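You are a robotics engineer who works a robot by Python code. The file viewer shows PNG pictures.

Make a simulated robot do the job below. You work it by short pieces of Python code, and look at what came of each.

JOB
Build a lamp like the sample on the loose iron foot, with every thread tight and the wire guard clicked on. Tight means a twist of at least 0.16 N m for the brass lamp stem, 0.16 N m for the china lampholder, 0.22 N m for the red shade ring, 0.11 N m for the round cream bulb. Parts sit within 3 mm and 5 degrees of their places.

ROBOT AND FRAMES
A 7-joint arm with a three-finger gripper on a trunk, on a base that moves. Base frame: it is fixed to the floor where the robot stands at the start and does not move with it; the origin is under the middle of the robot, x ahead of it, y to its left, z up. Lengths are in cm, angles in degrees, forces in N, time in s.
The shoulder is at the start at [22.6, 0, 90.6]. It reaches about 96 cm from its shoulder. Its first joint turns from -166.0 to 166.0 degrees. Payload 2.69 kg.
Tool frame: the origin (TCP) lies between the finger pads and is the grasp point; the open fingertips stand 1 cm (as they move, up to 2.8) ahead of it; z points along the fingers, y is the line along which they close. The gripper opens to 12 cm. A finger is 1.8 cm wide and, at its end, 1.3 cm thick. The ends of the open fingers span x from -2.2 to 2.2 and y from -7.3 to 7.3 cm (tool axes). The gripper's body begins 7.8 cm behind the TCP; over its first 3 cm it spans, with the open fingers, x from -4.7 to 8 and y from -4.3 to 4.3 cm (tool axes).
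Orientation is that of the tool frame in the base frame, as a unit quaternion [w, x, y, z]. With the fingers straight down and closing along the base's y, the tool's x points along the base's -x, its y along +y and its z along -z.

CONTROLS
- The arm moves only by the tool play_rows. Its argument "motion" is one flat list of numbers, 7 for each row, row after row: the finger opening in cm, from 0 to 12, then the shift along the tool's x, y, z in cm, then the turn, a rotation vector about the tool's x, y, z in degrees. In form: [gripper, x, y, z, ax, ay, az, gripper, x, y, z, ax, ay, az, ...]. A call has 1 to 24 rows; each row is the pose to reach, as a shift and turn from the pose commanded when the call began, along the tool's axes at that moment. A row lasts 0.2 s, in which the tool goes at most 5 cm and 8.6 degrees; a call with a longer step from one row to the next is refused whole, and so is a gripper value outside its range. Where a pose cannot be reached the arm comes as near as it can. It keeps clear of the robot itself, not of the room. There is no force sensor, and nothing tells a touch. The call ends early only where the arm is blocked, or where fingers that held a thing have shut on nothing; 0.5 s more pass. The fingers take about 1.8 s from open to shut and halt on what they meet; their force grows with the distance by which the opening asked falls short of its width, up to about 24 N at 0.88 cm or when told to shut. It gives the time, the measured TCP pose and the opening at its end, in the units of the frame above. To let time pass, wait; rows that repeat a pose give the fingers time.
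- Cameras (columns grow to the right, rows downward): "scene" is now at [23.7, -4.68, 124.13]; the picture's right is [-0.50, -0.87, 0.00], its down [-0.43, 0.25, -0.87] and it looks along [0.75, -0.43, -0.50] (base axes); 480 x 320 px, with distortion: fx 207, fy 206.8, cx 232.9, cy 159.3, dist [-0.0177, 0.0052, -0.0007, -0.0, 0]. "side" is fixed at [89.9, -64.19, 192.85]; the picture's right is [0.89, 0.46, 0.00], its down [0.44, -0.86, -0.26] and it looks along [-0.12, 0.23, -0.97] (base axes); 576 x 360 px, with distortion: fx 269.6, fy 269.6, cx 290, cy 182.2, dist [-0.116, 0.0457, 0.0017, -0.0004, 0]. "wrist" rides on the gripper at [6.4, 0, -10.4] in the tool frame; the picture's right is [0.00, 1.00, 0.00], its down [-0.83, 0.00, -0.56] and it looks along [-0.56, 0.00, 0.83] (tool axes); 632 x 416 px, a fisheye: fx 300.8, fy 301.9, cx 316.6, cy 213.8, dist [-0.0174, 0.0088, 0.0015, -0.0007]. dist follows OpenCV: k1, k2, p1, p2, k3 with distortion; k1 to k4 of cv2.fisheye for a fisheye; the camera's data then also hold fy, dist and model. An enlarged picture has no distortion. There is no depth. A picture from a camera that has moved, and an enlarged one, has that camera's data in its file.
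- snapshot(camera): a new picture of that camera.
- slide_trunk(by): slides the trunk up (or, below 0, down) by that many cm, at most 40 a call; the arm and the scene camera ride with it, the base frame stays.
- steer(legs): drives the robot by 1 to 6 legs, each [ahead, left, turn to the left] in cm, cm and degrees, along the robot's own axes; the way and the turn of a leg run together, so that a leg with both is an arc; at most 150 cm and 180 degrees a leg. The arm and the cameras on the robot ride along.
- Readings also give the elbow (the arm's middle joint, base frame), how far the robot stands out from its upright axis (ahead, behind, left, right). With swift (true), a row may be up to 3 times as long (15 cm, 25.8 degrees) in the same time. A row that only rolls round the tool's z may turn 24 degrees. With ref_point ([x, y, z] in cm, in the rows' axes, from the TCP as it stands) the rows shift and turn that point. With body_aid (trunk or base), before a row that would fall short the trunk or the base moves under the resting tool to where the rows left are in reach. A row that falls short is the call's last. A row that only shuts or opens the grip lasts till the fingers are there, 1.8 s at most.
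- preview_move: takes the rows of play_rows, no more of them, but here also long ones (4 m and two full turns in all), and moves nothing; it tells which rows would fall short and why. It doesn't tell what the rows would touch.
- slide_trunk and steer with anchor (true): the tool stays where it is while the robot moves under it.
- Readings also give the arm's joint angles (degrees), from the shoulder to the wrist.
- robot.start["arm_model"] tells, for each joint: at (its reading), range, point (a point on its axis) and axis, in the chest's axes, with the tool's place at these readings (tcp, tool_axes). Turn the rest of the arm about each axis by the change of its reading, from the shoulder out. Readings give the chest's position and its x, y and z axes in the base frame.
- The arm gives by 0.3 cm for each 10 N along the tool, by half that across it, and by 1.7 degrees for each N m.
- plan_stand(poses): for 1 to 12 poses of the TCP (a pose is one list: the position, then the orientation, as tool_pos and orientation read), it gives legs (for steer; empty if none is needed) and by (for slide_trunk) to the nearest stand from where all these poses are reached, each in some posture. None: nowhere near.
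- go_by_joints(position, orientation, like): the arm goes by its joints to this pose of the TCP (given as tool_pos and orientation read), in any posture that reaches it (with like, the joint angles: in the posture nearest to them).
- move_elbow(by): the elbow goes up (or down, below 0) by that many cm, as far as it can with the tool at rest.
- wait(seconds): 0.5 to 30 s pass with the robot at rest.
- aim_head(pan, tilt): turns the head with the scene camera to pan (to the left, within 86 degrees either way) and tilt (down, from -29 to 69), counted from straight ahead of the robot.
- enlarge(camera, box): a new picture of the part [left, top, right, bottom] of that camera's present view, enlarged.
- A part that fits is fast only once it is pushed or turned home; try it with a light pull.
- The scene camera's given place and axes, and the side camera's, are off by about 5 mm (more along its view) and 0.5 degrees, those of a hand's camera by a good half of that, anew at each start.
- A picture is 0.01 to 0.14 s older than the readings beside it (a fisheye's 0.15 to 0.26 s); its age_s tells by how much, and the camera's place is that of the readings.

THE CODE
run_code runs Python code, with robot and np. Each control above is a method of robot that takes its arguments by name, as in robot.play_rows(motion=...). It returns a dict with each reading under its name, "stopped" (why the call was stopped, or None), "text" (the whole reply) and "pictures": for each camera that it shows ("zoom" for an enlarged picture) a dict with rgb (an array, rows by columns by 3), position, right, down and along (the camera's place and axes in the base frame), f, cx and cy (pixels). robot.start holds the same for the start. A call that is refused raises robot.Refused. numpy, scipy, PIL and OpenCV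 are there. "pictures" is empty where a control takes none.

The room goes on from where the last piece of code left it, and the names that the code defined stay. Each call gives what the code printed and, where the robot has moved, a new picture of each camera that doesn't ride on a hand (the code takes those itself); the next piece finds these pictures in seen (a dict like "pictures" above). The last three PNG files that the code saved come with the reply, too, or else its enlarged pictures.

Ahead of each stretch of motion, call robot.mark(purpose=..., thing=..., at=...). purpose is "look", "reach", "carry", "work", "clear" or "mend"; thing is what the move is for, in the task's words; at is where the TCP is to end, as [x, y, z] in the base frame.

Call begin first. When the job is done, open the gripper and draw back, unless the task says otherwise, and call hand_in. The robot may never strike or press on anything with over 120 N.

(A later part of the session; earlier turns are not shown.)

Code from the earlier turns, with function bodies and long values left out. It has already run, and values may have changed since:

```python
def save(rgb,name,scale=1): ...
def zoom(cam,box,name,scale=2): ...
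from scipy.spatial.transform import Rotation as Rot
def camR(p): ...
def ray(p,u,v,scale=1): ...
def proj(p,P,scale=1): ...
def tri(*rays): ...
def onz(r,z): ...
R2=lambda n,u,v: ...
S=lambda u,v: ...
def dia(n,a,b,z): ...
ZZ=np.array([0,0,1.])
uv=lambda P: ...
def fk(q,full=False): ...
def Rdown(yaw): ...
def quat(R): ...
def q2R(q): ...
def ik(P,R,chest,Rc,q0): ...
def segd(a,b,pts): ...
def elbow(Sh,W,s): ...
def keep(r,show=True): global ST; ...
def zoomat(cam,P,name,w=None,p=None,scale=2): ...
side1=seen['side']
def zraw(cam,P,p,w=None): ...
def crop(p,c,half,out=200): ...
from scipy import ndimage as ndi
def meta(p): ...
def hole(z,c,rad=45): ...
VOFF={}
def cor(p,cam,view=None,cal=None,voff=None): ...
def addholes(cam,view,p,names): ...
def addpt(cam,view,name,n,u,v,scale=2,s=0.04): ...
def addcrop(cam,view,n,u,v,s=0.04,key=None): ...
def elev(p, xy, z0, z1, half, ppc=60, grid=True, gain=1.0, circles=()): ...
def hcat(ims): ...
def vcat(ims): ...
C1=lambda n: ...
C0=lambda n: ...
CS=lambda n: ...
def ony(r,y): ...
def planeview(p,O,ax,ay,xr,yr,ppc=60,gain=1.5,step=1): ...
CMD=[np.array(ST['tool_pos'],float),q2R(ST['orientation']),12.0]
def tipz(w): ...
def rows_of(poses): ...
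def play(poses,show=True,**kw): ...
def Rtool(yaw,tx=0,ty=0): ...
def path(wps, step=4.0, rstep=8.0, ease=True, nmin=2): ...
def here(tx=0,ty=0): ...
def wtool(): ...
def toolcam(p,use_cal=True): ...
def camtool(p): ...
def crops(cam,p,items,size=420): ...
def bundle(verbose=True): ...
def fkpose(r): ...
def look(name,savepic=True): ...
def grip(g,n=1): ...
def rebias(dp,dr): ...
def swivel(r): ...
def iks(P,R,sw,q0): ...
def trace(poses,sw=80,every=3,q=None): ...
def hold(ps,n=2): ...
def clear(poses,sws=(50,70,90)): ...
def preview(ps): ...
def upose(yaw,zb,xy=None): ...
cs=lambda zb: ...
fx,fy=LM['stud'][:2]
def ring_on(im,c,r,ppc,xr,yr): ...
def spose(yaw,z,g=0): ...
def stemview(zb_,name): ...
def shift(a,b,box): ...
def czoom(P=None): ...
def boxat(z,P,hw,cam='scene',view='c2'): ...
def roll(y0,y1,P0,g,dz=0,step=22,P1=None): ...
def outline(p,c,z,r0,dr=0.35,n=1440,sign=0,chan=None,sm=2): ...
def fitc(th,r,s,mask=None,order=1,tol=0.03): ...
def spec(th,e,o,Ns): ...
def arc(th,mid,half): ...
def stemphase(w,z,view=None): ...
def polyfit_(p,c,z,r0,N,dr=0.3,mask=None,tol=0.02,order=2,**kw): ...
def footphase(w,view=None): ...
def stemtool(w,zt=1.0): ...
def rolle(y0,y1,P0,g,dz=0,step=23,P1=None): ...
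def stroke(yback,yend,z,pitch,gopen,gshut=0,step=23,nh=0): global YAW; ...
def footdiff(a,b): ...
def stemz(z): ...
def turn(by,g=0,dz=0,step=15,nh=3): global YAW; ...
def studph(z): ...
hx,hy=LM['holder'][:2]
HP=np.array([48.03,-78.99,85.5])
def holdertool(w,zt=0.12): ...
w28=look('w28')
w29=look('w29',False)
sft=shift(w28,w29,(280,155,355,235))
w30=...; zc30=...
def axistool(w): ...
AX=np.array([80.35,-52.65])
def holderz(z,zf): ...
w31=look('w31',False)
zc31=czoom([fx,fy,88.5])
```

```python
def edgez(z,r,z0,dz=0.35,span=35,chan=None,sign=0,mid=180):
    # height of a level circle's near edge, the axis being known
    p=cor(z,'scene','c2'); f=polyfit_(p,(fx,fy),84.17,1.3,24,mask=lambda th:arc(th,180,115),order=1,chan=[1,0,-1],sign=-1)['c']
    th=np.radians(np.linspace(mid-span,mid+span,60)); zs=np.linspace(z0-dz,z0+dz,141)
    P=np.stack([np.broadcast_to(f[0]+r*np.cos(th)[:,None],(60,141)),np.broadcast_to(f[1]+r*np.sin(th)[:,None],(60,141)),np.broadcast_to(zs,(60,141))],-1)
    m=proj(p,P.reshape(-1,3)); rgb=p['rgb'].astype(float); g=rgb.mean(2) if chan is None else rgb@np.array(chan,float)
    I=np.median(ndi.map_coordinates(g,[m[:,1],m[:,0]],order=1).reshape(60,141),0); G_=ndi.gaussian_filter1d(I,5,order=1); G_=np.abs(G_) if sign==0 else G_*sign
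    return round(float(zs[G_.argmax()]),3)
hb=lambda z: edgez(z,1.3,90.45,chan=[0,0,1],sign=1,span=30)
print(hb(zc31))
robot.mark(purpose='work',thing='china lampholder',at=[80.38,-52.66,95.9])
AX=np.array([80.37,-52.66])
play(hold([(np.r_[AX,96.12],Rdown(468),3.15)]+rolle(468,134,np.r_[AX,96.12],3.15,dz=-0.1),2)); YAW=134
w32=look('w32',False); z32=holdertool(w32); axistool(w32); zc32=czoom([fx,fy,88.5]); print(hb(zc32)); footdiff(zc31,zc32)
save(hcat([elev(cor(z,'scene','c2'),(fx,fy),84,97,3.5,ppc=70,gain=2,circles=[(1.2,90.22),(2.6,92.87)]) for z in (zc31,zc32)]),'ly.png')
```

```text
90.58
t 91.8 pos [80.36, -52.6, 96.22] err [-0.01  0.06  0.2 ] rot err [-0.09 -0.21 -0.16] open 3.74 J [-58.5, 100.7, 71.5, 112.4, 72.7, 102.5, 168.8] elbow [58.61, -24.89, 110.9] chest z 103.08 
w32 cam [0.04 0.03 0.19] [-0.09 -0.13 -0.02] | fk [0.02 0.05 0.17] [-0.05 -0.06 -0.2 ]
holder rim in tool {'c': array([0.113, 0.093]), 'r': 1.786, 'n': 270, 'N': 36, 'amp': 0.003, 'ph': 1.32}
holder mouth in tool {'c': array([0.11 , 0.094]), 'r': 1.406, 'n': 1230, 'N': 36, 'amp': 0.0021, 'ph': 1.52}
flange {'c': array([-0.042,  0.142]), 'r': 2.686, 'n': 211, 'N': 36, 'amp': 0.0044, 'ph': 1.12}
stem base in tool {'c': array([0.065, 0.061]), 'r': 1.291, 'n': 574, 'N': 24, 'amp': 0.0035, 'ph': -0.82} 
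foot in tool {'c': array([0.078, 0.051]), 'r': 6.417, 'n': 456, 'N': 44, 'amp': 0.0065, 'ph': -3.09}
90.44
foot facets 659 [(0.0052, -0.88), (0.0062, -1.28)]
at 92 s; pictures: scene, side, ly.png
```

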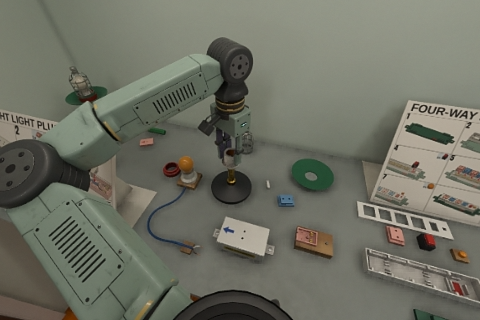

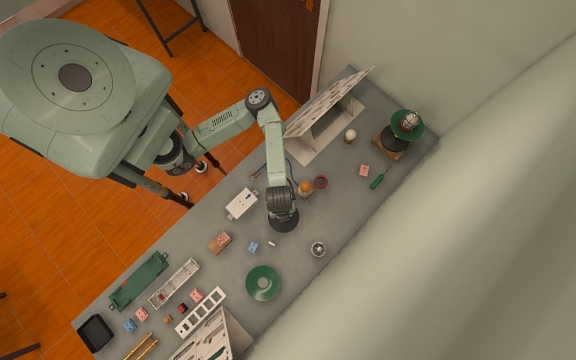

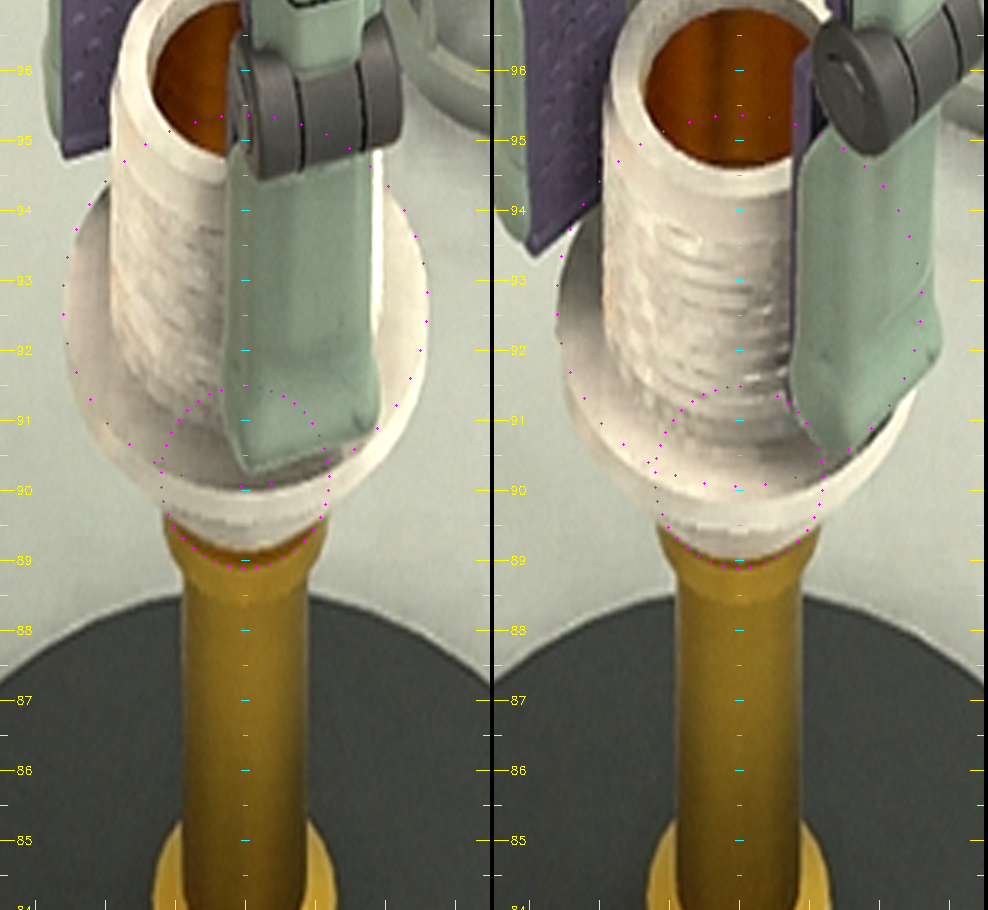

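```python
AX=np.array([80.38,-52.65])
stroke(472,134,96.05,0.15,5.0,gshut=3.15,nh=2)
w33=look('w33',False); z33=holdertool(w33); zc33=czoom([fx,fy,88.5]); print(hb(zc33)); footdiff(zc32,zc33); print('expected',(1.4+338+5)%10-5)
save(hcat([elev(cor(z,'scene','c2'),(fx,fy),86,93,3.5,ppc=70,gain=2,circles=[(1.2,90.22)]) for z in (zc32,zc33)]),'ly.png')
```

```text
t 97.1 pos [80.53, -52.55, 96.14] err [0.15 0.1  0.09] rot err [ 0.09 -0.06  0.33] open 3.8 J [-61.8, 113.4, 79.4, 112.4, 64.5, 90.3, -164.9] elbow [56.01, -25.69, 117.88] chest z 103.06 
t 100.8 pos [80.51, -52.61, 95.93] err [0.13 0.04 0.02] rot err [ 0.06 -0.15 -0.05] open 3.69 J [-58.8, 101.8, 72.4, 112.4, 72.2, 101.3, 169.0] elbow [58.5, -25.1, 111.2] chest z 103.04 
w33 cam [ 0.09 -0.06  0.08] [-0.07 -0.12  0.02] | fk [0.1  0.03 0.11] [ 0.08 -0.1  -0.03]
holder rim in tool {'c': array([0.136, 0.06 ]), 'r': 1.797, 'n': 186, 'N': 36, 'amp': 0.003, 'ph': -0.07}
holder mouth in tool {'c': array([0.133, 0.062]), 'r': 1.415, 'n': 1232, 'N': 36, 'amp': 0.0022, 'ph': 0.04}
flange {'c': array([-0.02 ,  0.102]), 'r': 2.698, 'n': 209, 'N': 36, 'amp': 0.0041, 'ph': 0.44}
90.285
foot facets 663 [(0.0063, -1.27), (0.0042, -1.38)]
expected -0.6000000000000227
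at 101 s; pictures: scene, side, ly.png
```

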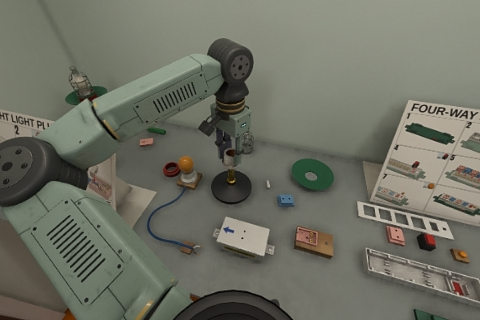

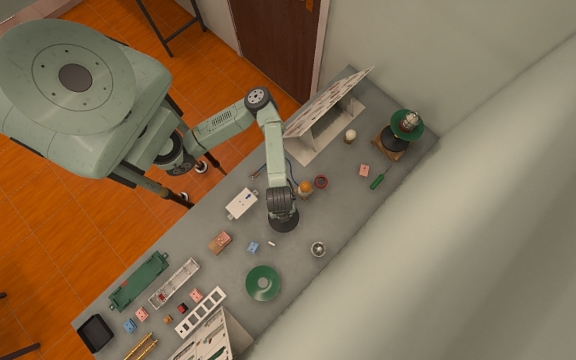

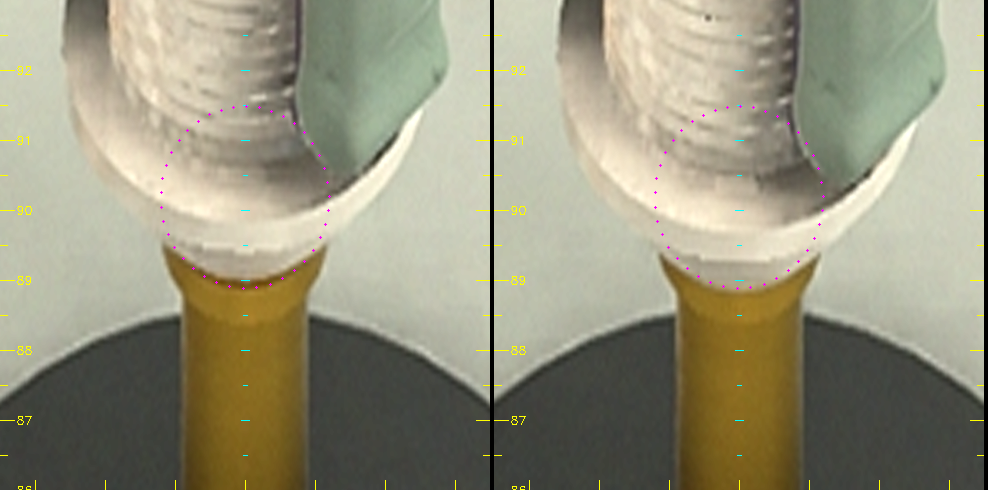

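```python
def hcheck(name):
    w=look(name,False); z=zraw('wrist',CMD[0]-ZZ*0.9,w,w=160); t=toolcam(z)
    d=polyfit_(t,(0.11,0.08),0.12,1.42,36,dr=0.09,sign=1,tol=0.012); zc=czoom([fx,fy,88.5])
    print('mouth',d,'bottom',hb(zc)); footdiff(zc31,zc); f=footphase(w); return d['ph'],f['ph']
wrap=lambda a,p:(a+p/2)%p-p/2
stroke(472,399,95.9,0.15,5.0,gshut=3.15,step=18,nh=2)
ph,fp=hcheck('w34'); ex=wrap(0.0+338.4,10); print('expected',ex)
if abs(wrap(ph-ex,10))<1.0 and abs(wrap(fp+1.25,8.18))<0.6:
    turn(181,3.15,dz=-0.075,step=22,nh=2); ph2,fp2=hcheck('w35')
```

```text
t 106.1 pos [80.51, -52.57, 95.89] err [ 0.13  0.08 -0.01] rot err [ 0.19 -0.13  0.17] open 3.76 J [-62.1, 115.0, 80.5, 112.4, 63.6, 88.7, -164.0] elbow [55.82, -26.23, 118.9] chest z 103.03 
t 107.6 pos [80.52, -52.59, 96.06] err [0.14 0.06 0.19] rot err [ 0.08 -0.22  0.05] open 3.76 J [-59.7, 104.5, 74.2, 112.5, 70.6, 98.5, -95.2] elbow [57.89, -24.96, 112.93] chest z 103.06 
w34 cam [0.   0.06 0.05] [ 0.04 -0.21 -0.  ] | fk [0.12 0.07 0.09] [ 0.13 -0.18  0.1 ]
mouth {'c': array([0.098, 0.039]), 'r': 1.421, 'n': 1253, 'N': 36, 'amp': 0.0024, 'ph': -2.19} bottom 90.25
foot facets 665 [(0.0052, -0.91), (0.0057, -1.24)]
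foot {'c': array([ 80.376, -52.645]), 'r': 6.543, 'n': 799, 'N': 44, 'amp': 0.0066, 'ph': -1.58}
expected -1.6000000000000227
t 110.2 pos [80.39, -52.55, 95.73] err [ 0.01  0.1  -0.06] rot err [-0.11 -0.04  0.07] open 3.76 J [-59.1, 102.6, 73.1, 112.4, 71.6, 100.3, 85.3] elbow [57.99, -25.08, 112.32] chest z 103.05 
w35 cam [ 0.08 -0.01  0.03] [-0.1  -0.01  0.14] | fk [0.09 0.03 0.12] [-0.05  0.03  0.  ]
mouth {'c': array([0.088, 0.032]), 'r': 1.423, 'n': 1385, 'N': 36, 'amp': 0.002, 'ph': -2.09} bottom 90.17
foot facets 657 [(0.0053, -0.88), (0.0051, -1.33)]
foot {'c': array([ 80.502, -52.63 ]), 'r': 6.535, 'n': 799, 'N': 44, 'amp': 0.0067, 'ph': -1.17}
at 110 s; pictures: scene, side, 348_zoom.png, 349_zoom.png, 350_zoom.png
```

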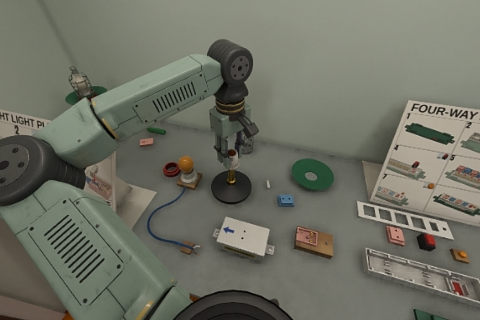

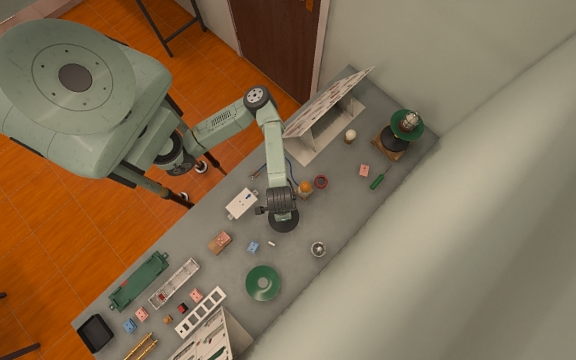

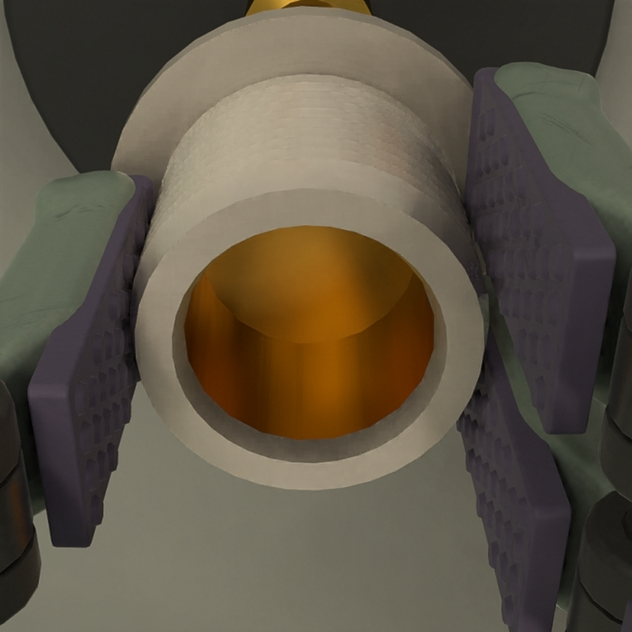

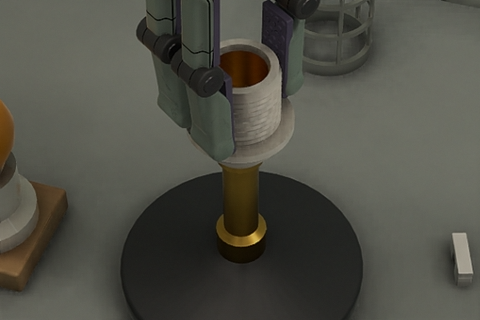

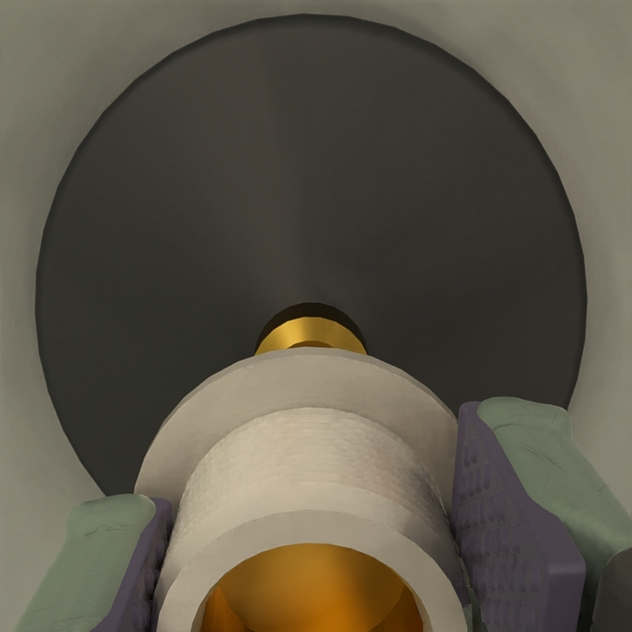

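```python
turn(84,3.15,dz=-0.03,step=22,nh=0)
stroke(228,143,95.72,0.1,5.0,gshut=3.15,step=14,nh=2)
ph,fp=hcheck('w36'); print('expected without slip',wrap(-2.1+94,10))
```

```text
t 111.6 pos [80.38, -52.54, 95.7] err [ 0.    0.11 -0.06] rot err [0.15 0.06 0.1 ] open 3.76 J [-58.2, 99.9, 71.6, 112.4, 73.4, 102.9, 168.5] elbow [58.75, -25.17, 110.29] chest z 103.09 
t 114.7 pos [80.37, -52.64, 95.76] err [-0.01  0.01  0.04] rot err [-0.21 -0.09 -0.1 ] open 3.76 J [-61.5, 110.9, 78.3, 112.6, 66.2, 91.9, 78.5] elbow [56.42, -25.84, 116.42] chest z 103.05 
t 116.6 pos [80.37, -52.61, 95.71] err [-0.01  0.04  0.01] rot err [-0.11  0.04  0.06] open 3.76 J [-58.6, 100.7, 72.0, 112.5, 72.8, 102.0, 159.5] elbow [58.81, -24.86, 110.65] chest z 102.98 
w36 cam [-0.    0.14 -0.01] [-0.15  0.03  0.19] | fk [0.08 0.05 0.05] [-0.14  0.03  0.23]
mouth {'c': array([0.005, 0.031]), 'r': 1.431, 'n': 1337, 'N': 36, 'amp': 0.0024, 'ph': 0.03} bottom 90.145
foot facets 654 [(0.0054, -0.87), (0.0053, -2.32)]
foot {'c': array([ 80.456, -52.519]), 'r': 6.538, 'n': 799, 'N': 44, 'amp': 0.0068, 'ph': -3.09}
expected without slip 1.9000000000000057
at 117 s; pictures: scene, side, 356_zoom.png, 357_zoom.png, 358_zoom.png
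```

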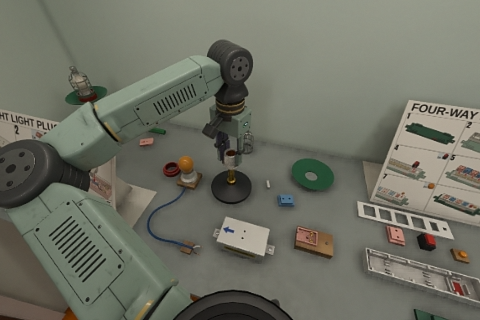

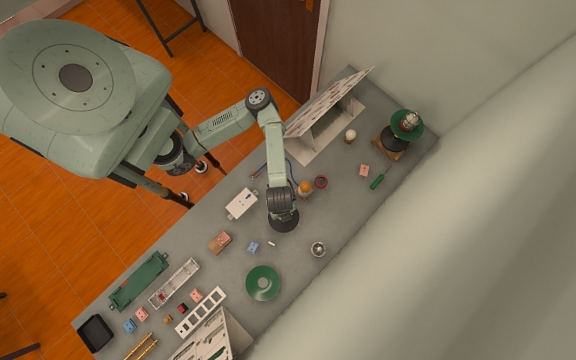

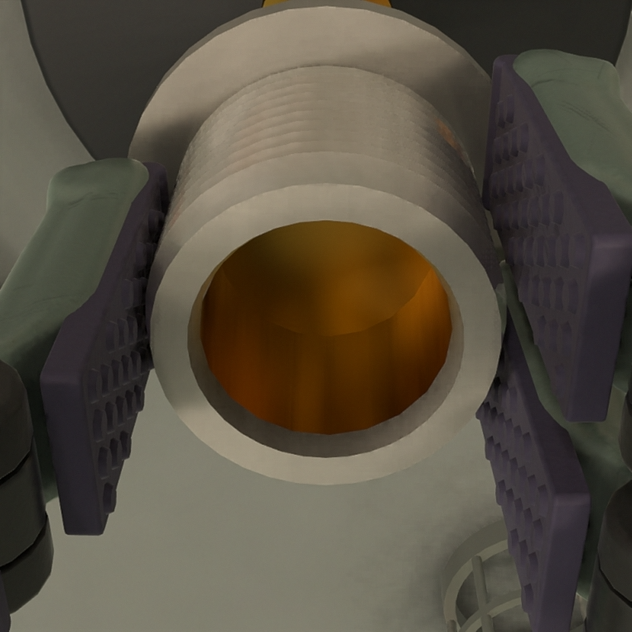

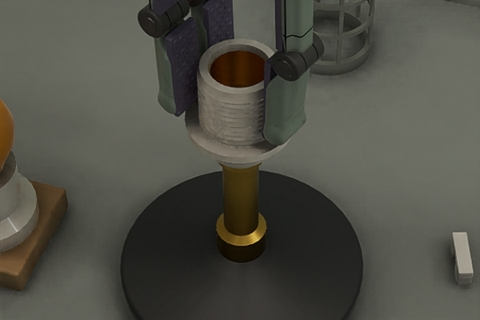

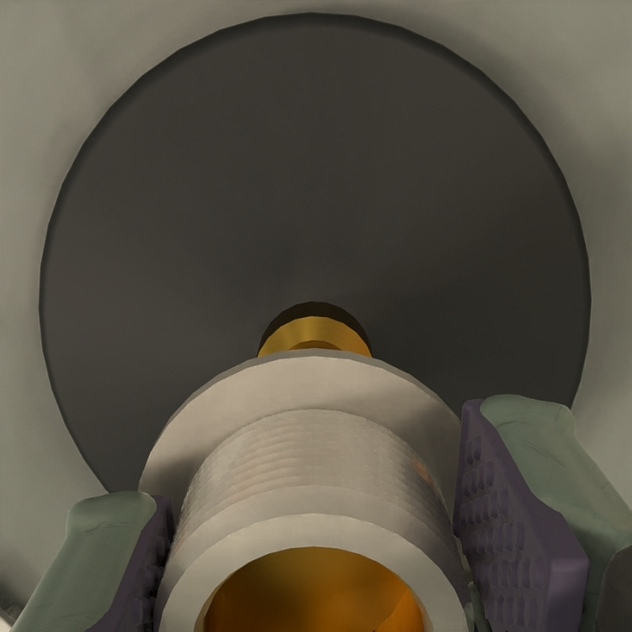

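```python
P=CMD[0]-0.22*ZZ
play([(P,Rdown(143),2.8),(P,Rdown(141),2.8),(P,Rdown(139),2.8),(P,Rdown(137.5),2.8),(P,Rdown(137),2.8),(P,Rdown(137),2.8),(P,Rdown(137),2.8)]); YAW=137
ph,fp=hcheck('w37')
```

```text
t 118.1 pos [80.43, -52.51, 95.71] err [0.05 0.14 0.23] rot err [ 0.02 -0.26  1.16] open 3.76 J [-58.4, 100.1, 71.7, 112.7, 73.4, 102.4, 164.4] elbow [59.0, -24.83, 110.56] chest z 102.99 
w37 cam [ 0.16 -0.11  0.16] [-0.07 -0.31  1.06] | fk [ 0.06 -0.02  0.22] [-0.07 -0.22  1.01]
mouth {'c': array([0.023, 0.066]), 'r': 1.436, 'n': 1211, 'N': 36, 'amp': 0.0022, 'ph': 4.34} bottom 90.15
foot facets 659 [(0.0053, -0.89), (0.0058, -2.46)]
foot {'c': array([ 80.606, -52.747]), 'r': 6.536, 'n': 799, 'N': 44, 'amp': 0.0067, 'ph': -2.45}
at 118 s; pictures: scene, side, 362_zoom.png, 363_zoom.png, 364_zoom.png
```

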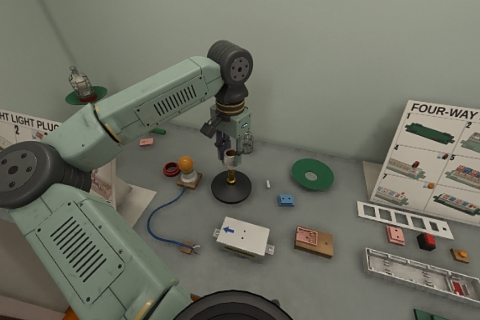

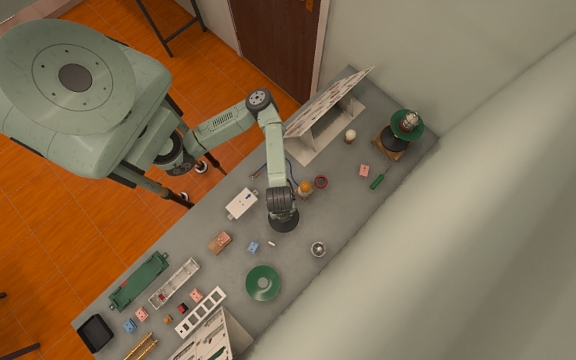

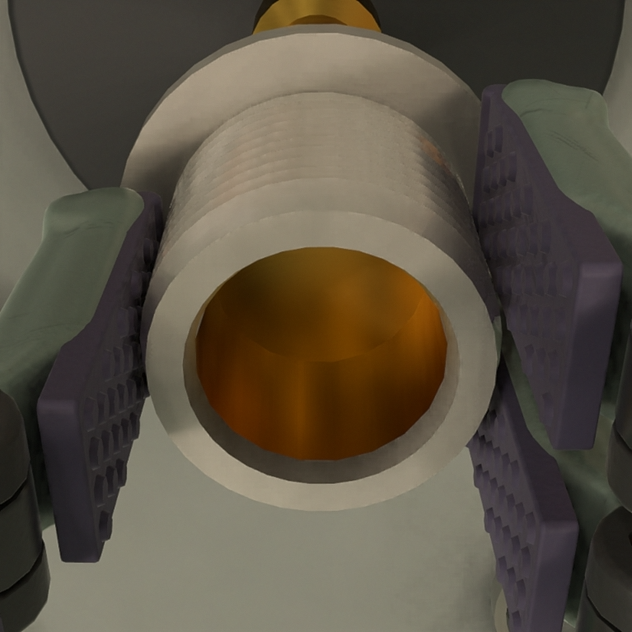

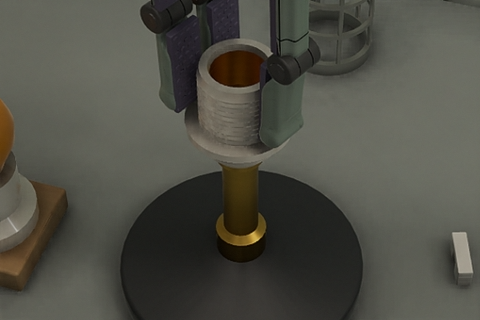

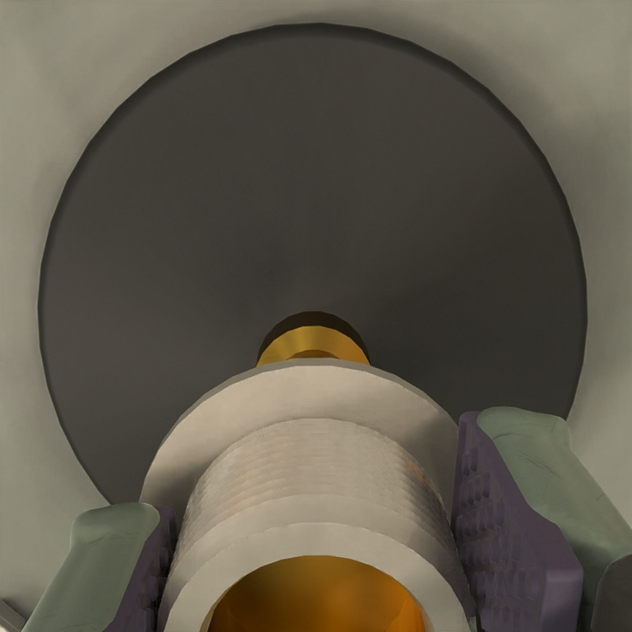

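```python
for n,p in (('c0',C0('c_shade')),('c1',C1('c1_shade')),('side',CS('s_shade'))):
    az=np.degrees(np.arctan2(-79.85-p['position'][1],85.2-p['position'][0]))
    for z in (81.6,81.8):
        print(n,z,polyfit_(p,(85.2,-79.85),z,6.9,range(30,70),dr=0.4,mask=lambda th:arc(th,az,95),chan=[1,-1,0],sign=1,tol=0.03))
    for z in (80.1,80.3):
        print(n,'hole',z,polyfit_(p,(85.2,-79.85),z,2.03,44,dr=0.3,mask=lambda th:arc(th,az+180,85),chan=[1,0,0],sign=-1,tol=0.03))
SC=np.array([85.2,-79.85]); TZ=79.89
def shpose(A,c,zbase,r=5.9,h=1.02,w=1.5,tilt=59,g=None):
    R=Rtool(A+270,tilt,0); d=np.array([np.cos(np.radians(A)),np.sin(np.radians(A)),0])
    tip=np.r_[c,zbase+h]-r*d; P=tip-R@np.array([0,w/2,tipz(w)]); return list(P)+[A+270,tilt,0,w if g is None else g]
for A in (-20,-27,-34):
    wp=[here(),[80.4,-52.8,99.5,141,0,0,5],[79,-66,96,195,27,0,2.5],shpose(A,SC,TZ,r=8.3,h=2.0)]
    ps=path(wp,rstep=8.5)+path([wp[-1],shpose(A,SC,TZ)])
    print(A,len(ps),clear(ps,(50,70,90,110)),preview(ps))
    for sw in (70,90,105):
        u=shpose(A,SC,TZ); q,E,W=iks(np.array(u[:3]),Rtool(*u[3:6]),sw,np.array([-35,90,100,130,140,70,60.])); print('  ',sw,q.round(0),E.round(0),W.round(0))
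```

```text
c0 81.6 {'c': array([ 85.353, -79.987]), 'r': 6.93, 'n': 349, 'N': 36, 'amp': 0.005, 'ph': 0.32}
c0 81.8 {'c': array([ 85.068, -79.639]), 'r': 6.897, 'n': 358, 'N': 36, 'amp': 0.0049, 'ph': 0.01}
c0 hole 80.1 {'c': array([ 85.364, -79.986]), 'r': 2.014, 'n': 394, 'N': 44, 'amp': 0.0027, 'ph': -1.3}
c0 hole 80.3 {'c': array([ 85.088, -79.647]), 'r': 2.004, 'n': 400, 'N': 44, 'amp': 0.0044, 'ph': -1.58}
c1 81.6 {'c': array([ 85.302, -79.844]), 'r': 6.919, 'n': 673, 'N': 48, 'amp': 0.0047, 'ph': 3.28}
c1 81.8 {'c': array([ 85.13 , -79.744]), 'r': 6.892, 'n': 674, 'N': 48, 'amp': 0.0046, 'ph': 3.28}
c1 hole 80.1 {'c': array([ 85.319, -79.851]), 'r': 2.049, 'n': 623, 'N': 44, 'amp': 0.0028, 'ph': -1.31}
c1 hole 80.3 {'c': array([ 85.151, -79.754]), 'r': 2.041, 'n': 624, 'N': 44, 'amp': 0.0028, 'ph': -1.35}
side 81.6 {'c': array([ 85.226, -79.803]), 'r': 6.921, 'n': 734, 'N': 37, 'amp': 0.0044, 'ph': 0.78}
side 81.8 {'c': array([ 85.235, -79.774]), 'r': 6.908, 'n': 735, 'N': 37, 'amp': 0.0045, 'ph': 0.78}
side hole 80.1 {'c': array([ 85.198, -79.799]), 'r': 2.036, 'n': 563, 'N': 44, 'amp': 0.0015, 'ph': -3.23}
side hole 80.3 {'c': array([ 85.207, -79.77 ]), 'r': 2.032, 'n': 560, 'N': 44, 'amp': 0.0016, 'ph': -3.1}
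-20 20 [(50, 22.9), (70, 12.3), (90, 7.2), (110, 6.2)] would fall short: row 15, 16, 17, 18, 19, 20, 21 (row 15: joint 4 at its end (1 is at the shoulder); short by 1.3 cm and 5.0 degrees; another posture of the arm reaches the last pose; with body_aid the robot looks for a place from which the rows are in reach)
   70 [-29. 103. 112. 145. 160.  83. -23.] [ 70. -39. 110.] [ 59. -70.  95.]
   90 [-35.  85. 105. 145. 164.  89.  -5.] [ 69. -36.  99.] [ 59. -70.  95.]
   105 [-38.  71. 102. 145. 169.  92.   9.] [ 66. -35.  91.] [ 59. -70.  95.]
-27 19 [(50, 20.8), (70, 10.8), (90, 6.8), (110, 6.3)] would fall short: row 15, 16, 17, 18, 19, 20 (row 15: joint 4 at its end (1 is at the shoulder); short by 2.5 cm and 8.0 degrees; another posture of the arm reaches the last pose; with body_aid the robot looks for a place from which the rows are in reach)
   70 [-36. 103. 112. 146. 164.  72. -17.] [ 68. -35. 110.] [ 60. -67.  95.]
   90 [-42.  85. 106. 146. 165.  77.   2.] [ 66. -32.  99.] [ 60. -67.  95.]
   105 [-46.  71. 102. 146. 167.  81.  16.] [ 64. -31.  91.] [ 60. -67.  95.]
-34 18 [(50, 19.2), (70, 10.8), (90, 7.1), (110, 6.6)] would fall short: row 14, 15, 16, 17 (row 14: joint 4 at its end (1 is at the shoulder); short by 1.2 cm and 4.0 degrees; another posture of the arm reaches the last pose; with body_aid the robot looks for a place from which the rows are in reach)
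   70 [-43. 103. 112. 146. 167.  60. -11.] [ 65. -31. 110.] [ 62. -64.  95.]
   90 [-50.  85. 106. 146. 164.  65.  10.] [ 63. -28.  99.] [ 62. -64.  95.]
   105 [-53.  71. 102. 146. 162.  69.  25.] [ 61. -28.  91.] [ 62. -64.  95.]
at 118 s; pictures: scene, side
```

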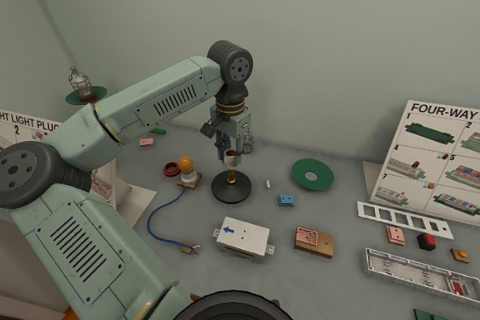

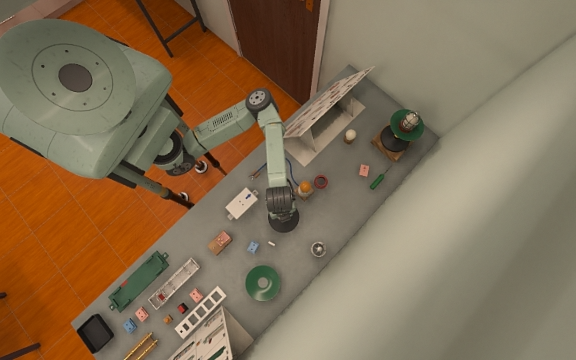

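```python
robot.mark(purpose='clear',thing='china lampholder',at=[80.4,-52.7,100.5])
P=CMD[0].copy()
play([(P+0.2*ZZ,Rdown(137.5),5.0)]*2+path([list(P+0.2*ZZ)+[137.5,0,0,5.0],[80.4,-52.7,100.5,160,0,0,5.0]],step=2.5)); YAW=160
robot.mark(purpose='reach',thing='shade',at=[78.2,-76.3,82.9])
r=keep(robot.steer(legs=[[-11,-3,0]]))
def resync():
    global YAW
    p=robot.snapshot(camera='wrist')['pictures']['wrist']
    L=[(np.array(ST['tool_pos']),q2R(ST['orientation'])),camtool(p),fkpose(ST)]
    CMD[0]=np.mean([a for a,b in L],0); CMD[1]=Rot.from_matrix([b for a,b in L]).mean().as_matrix()
    y=np.degrees(np.arctan2(CMD[1][1,0],CMD[1][0,0])); YAW=float(YAW+wrap(y-YAW,360)); print(CMD[0],YAW,CMD[1][:,2],[a.round(2) for a,b in L])
resync()
SC=np.array([85.21,-79.79]); TZ=79.9
for A in (-22,-27):
    wp=[here(),[73,-66,94,205,28,0,2.5],shpose(A,SC,TZ,r=8.3,h=2.0)]
    ps=path(wp,rstep=8.5)+path([wp[-1],shpose(A,SC,TZ)])
    ps+=path([shpose(A,SC,TZ),shpose(A,SC,TZ+12),shpose(A,(fx,fy),97.5),shpose(A,(fx,fy),92.3)])
    print(A,len(ps),clear(ps,(50,70,90,110)),preview(ps))
    for sw in (70,90):
      for u in (shpose(A,SC,TZ),shpose(A,(fx,fy),92.3)):
        q,E,W=iks(np.array(u[:3]),Rtool(*u[3:6]),sw,np.array([-35,90,100,130,120,70,60.])); print('  ',sw,q.round(0),E.round(0),W.round(0))
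```

```text
t 119.9 pos [80.33, -52.62, 100.55] err [-0.07  0.08  0.05] rot err [-0.02 -0.11  0.19] open 4.99 J [-58.3, 106.2, 68.9, 108.6, 67.5, 103.7, 144.0] elbow [58.37, -25.75, 114.01] chest z 102.98 
t 121.4 pos [69.35, -55.75, 100.58] q [0.001, 0.173, 0.985, 0.0] open 4.99 J [-58.3, 106.2, 69.0, 108.6, 67.5, 103.8, 144.1] elbow [47.59, -28.68, 114.24] chest [16.42, -56.27, 102.93] stopped None
[ 69.371 -55.689 100.526] 160.05288896146251 [ 0.002  0.001 -1.   ] [array([ 69.35, -55.75, 100.58]), array([ 69.49, -55.71, 100.47]), array([ 69.27, -55.61, 100.53])]
-22 31 [(50, 20.9), (70, 20.6), (90, 16.7), (110, 16.0)] every row is in reach
   70 [-40. 102. 110. 131. 160.  60. -11.] [ 56. -36. 109.] [ 59. -69.  95.]
   70 [-98. 112.  89. 139. 117.  22.  41.] [ 25. -23. 116.] [ 54. -42. 108.]
   90 [-45.  85. 101. 131. 160.  67.   8.] [ 54. -34.  99.] [ 59. -69.  95.]
   90 [-97.  93.  82. 139. 111.  39.  56.] [ 26. -20. 105.] [ 54. -42. 108.]
-27 30 [(50, 19.3), (70, 19.3), (90, 17.2), (110, 15.9)] every row is in reach
   70 [-43. 102. 110. 131. 161.  53.  -7.] [ 54. -34. 109.] [ 60. -67.  95.]
   70 [-99. 111.  90. 136.  98.  17.  63.] [ 25. -23. 116.] [ 55. -40. 108.]
   90 [-48.  85. 101. 131. 158.  59.  14.] [ 53. -32.  99.] [ 60. -67.  95.]
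   90 [-98.  93.  83. 136. 100.  36.  70.] [ 25. -20. 105.] [ 55. -40. 108.]
at 121 s; pictures: scene, side
```

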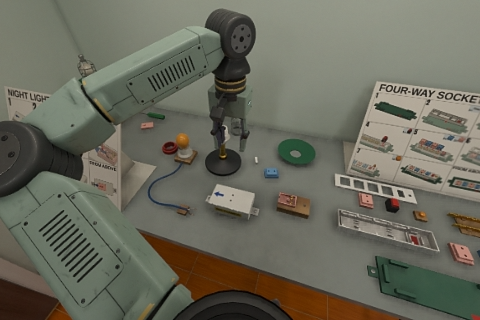

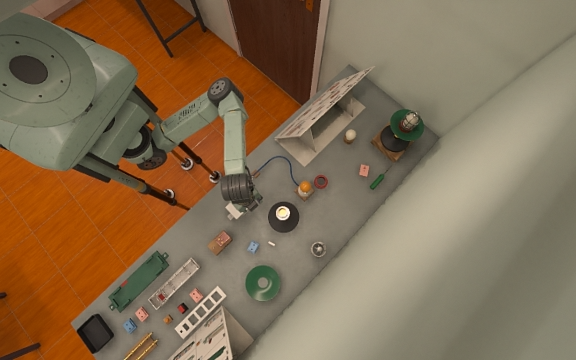

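```python
sc3=seen['scene']; addholes('scene','c3',sc3,['b1','b2','w1','w2','p0','p1','p2']); bundle(); print(VOFF['c3'])
A=-23; u=shpose(A,SC,TZ); Rs_=Rtool(*u[3:6])
for q in [(201,19),(281,62),(223,174),(141,127)]: print('blue',(Rs_.T@(onz(ray(CS('s_shade'),*q,2),81.0)-u[:3])).round(1))
for q in [(1012,280),(1082,347),(975,450),(909,379)]: print('pink',(Rs_.T@(onz(ray(CS('s_holder'),*q,2),83.5)-u[:3])).round(1))
ps=hold(path([here(),[72.5,-68,93.5,207,30,0,2.5],shpose(A,SC,TZ,r=8.4,h=2.0)],rstep=8.4),2); print(preview(ps))
play(ps); YAW=A+270
w40=look('w40'); zoomat('scene',[80,-77.5,82],'c_a',p=sc3); zoomat('side',[80,-77,82],'s_a',p=side1)
```

```text
c3 b1 0.05; c3 b2 0.04; c3 w1 0.04; c3 w2 0.04; c3 p0 0.05; c3 p1 0.03; c3 p2 0.05; 
side [ 0.238 -0.368 -0.072 -0.211 -0.306  0.178] +- [0.22 0.24 0.15 0.12 0.12 0.07]
scene [ 0.139 -0.647  0.413 -0.252 -0.132  0.228] +- [0.09 0.12 0.1  0.1  0.09 0.09]
wrist [ 0.057  0.057  0.687  0.07  -0.004  0.137] +- [0.04 0.04 0.06 0.07 0.07 0.08]
guard [ 98.907 -58.024  89.824] +- [0.06 0.04 0.07]
sample [108.721  -0.19  108.006] +- [0.11 0.1  0.11]
st9 [ 80.583 -52.759  94.213] +- [0.04 0.03 0.06]
stem [100.754 -40.518  88.351] +- [0.05 0.05 0.08]
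stud [ 80.461 -52.639  83.953] +- [0.04 0.03 0.07]
top1 [ 80.458 -52.603  91.177] +- [0.06 0.04 0.1 ]
rms 0.014 []
[ 0.003  0.006 -0.001 -0.021 -0.002  0.004]
blue [-7.3  5.9 -5.9]
blue [-8.7  4.2 -3.1]
blue [-4.4  3.2 -1.5]
blue [-3.1  5.  -4.4]
pink [ -0.7   8.7 -15.4]
pink [ -1.2   6.9 -12.5]
pink [  3.8   6.7 -12.1]
pink [  4.1   8.5 -15.1]
every row is in reach
t 125.0 pos [75.56, -75.67, 84.05] err [-0.09  0.06  0.08] rot err [-0.08 -0.03  0.09] open 1.39 J [-49.1, 77.0, 97.7, 136.2, 159.5, 70.4, 17.5] elbow [52.08, -31.99, 94.25] chest z 102.95 
w40 cam [-0.03 -0.05  0.01] [-0.12 -0.01 -0.09] | fk [-0.12 -0.01  0.01] [-0.12  0.04 -0.04]
at 125 s; pictures: scene, side, w40.png, c_a.png, s_a.png
```

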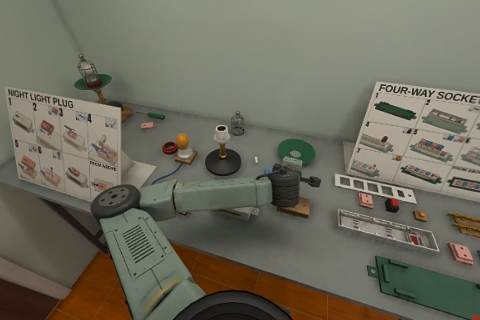

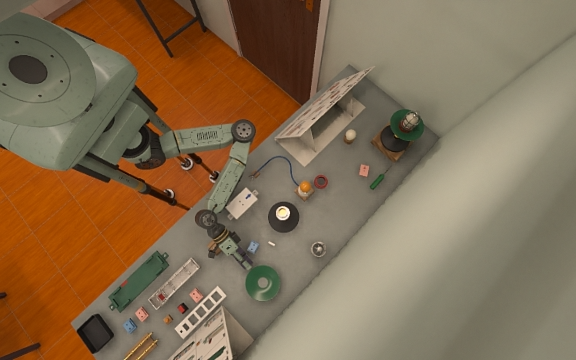

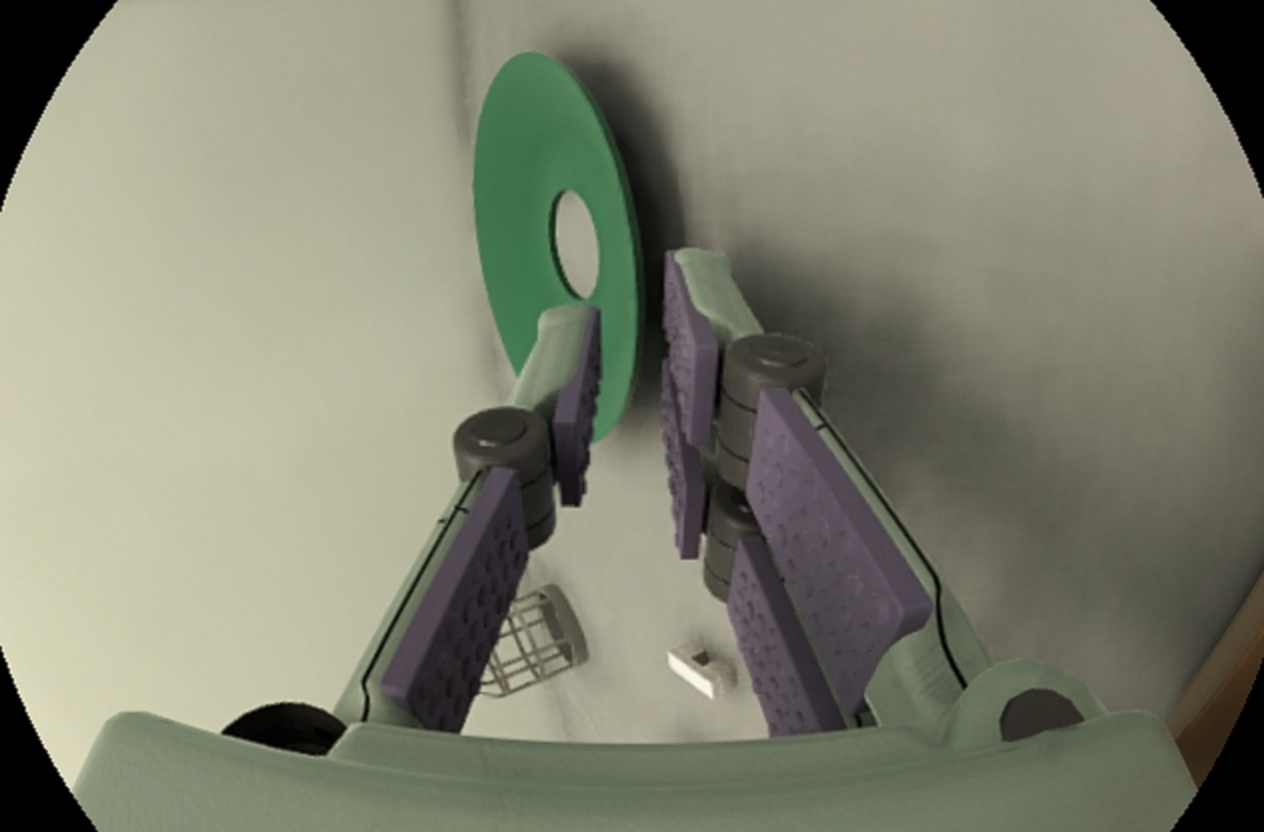

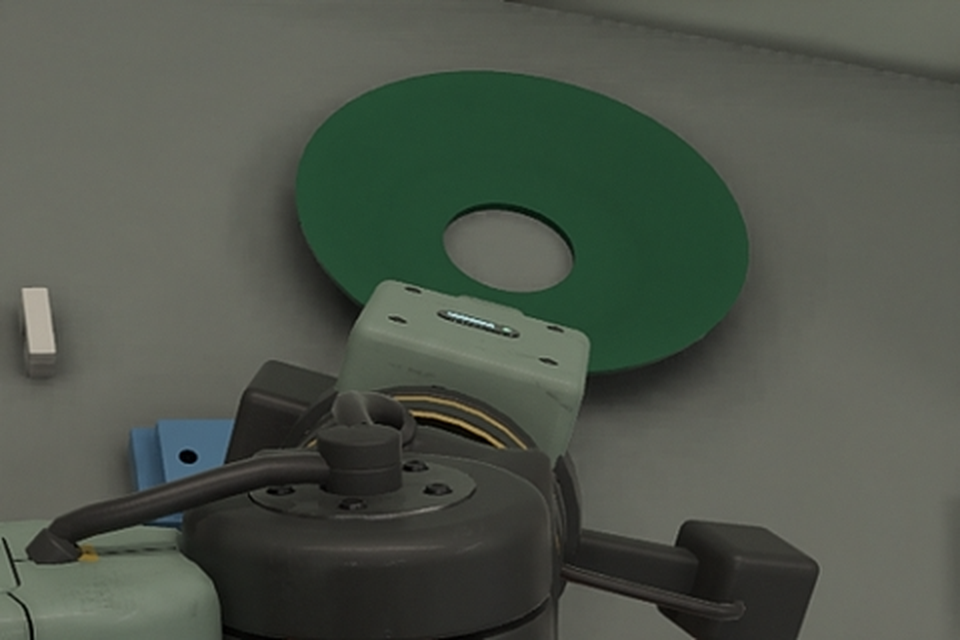

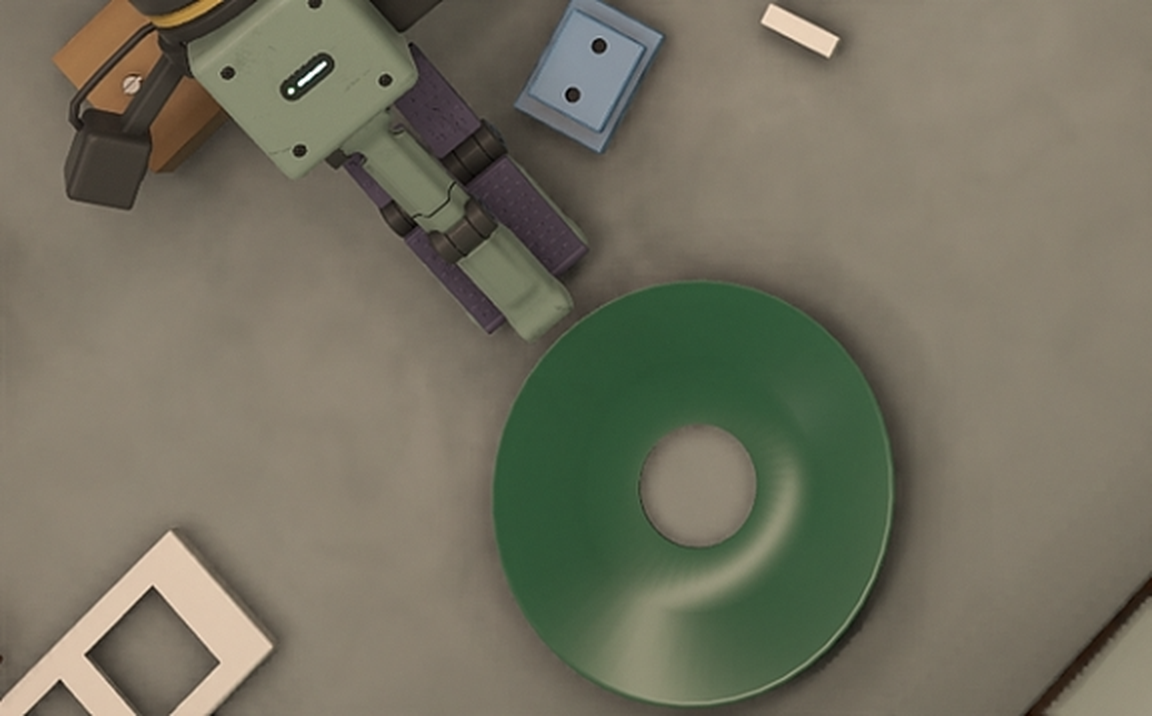

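```python
zc40=zraw('scene',[fx,fy,92],sc3); zs40=zraw('side',[fx,fy,92],side1)
for z in (95.6,95.8):
    print(z,'scene',polyfit_(cor(zc40,'scene','c3'),(fx,fy),z,1.815,36,dr=0.25,mask=lambda th:arc(th,0,85),sign=-1))
    print(z,'side',polyfit_(cor(zs40,'side'),(fx,fy),z,1.43,36,dr=0.25,chan=[0,0,1],sign=1))
print('foot side',polyfit_(cor(zs40,'side'),(fx,fy),80.8,6.5,44,sign=1))
def topose(u): return (np.array(u[:3]),Rtool(*u[3:6]),u[6])
ps=[topose(shpose(A,SC,TZ,r=r_,h=h)) for r_,h in ((7.7,1.5),(7.0,1.15),(6.4,1.03),(6.0,1.0),(5.88,1.0))]
play(hold(ps,2))
w41=look('w41'); z41=zraw('wrist',SC.tolist()+[81],w41,w=300); zt=zraw('wrist',CMD[0]+2.5*CMD[1][:,2],w41,w=110); save(hcat([z41['rgb'],np.clip(zt['rgb']*1.8,0,255).astype(np.uint8)]),'ly.png'); zoomat('side',[82,-78,82],'s_a',p=side1)
print(polyfit_(CS('s_a'),SC,81.7,6.9,48,dr=0.4,chan=[1,-1,0],sign=1,tol=0.03))
```

```text
95.6 scene {'c': array([ 80.473, -52.635]), 'r': 1.82, 'n': 539, 'N': 36, 'amp': 0.0007, 'ph': 3.34}
95.6 side {'c': array([ 80.474, -52.619]), 'r': 1.428, 'n': 1335, 'N': 36, 'amp': 0.0012, 'ph': 2.93}
95.8 scene {'c': array([ 80.207, -52.655]), 'r': 1.81, 'n': 540, 'N': 36, 'amp': 0.0004, 'ph': 2.77}
95.8 side {'c': array([ 80.493, -52.642]), 'r': 1.425, 'n': 1336, 'N': 36, 'amp': 0.0012, 'ph': 2.91}
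foot side {'c': array([ 80.436, -52.581]), 'r': 6.512, 'n': 1277, 'N': 44, 'amp': 0.0052, 'ph': -2.25}
t 126.5 pos [77.86, -76.69, 82.97] err [-0.11  0.03  0.  ] rot err [-0.05  0.03 -0.09] open 1.39 J [-46.8, 76.3, 97.8, 131.4, 160.0, 68.0, 18.3] elbow [52.75, -33.39, 93.88] chest z 102.95 
w41 cam [-0.09 -0.03 -0.08] [-0.16  0.06 -0.14] | fk [-0.1   0.07  0.02] [-0.07 -0.02 -0.07]
{'c': array([ 85.308, -79.802]), 'r': 6.903, 'n': 1283, 'N': 48, 'amp': 0.004, 'ph': 2.86}
at 127 s; pictures: scene, side, w41.png, ly.png, s_a.png
```

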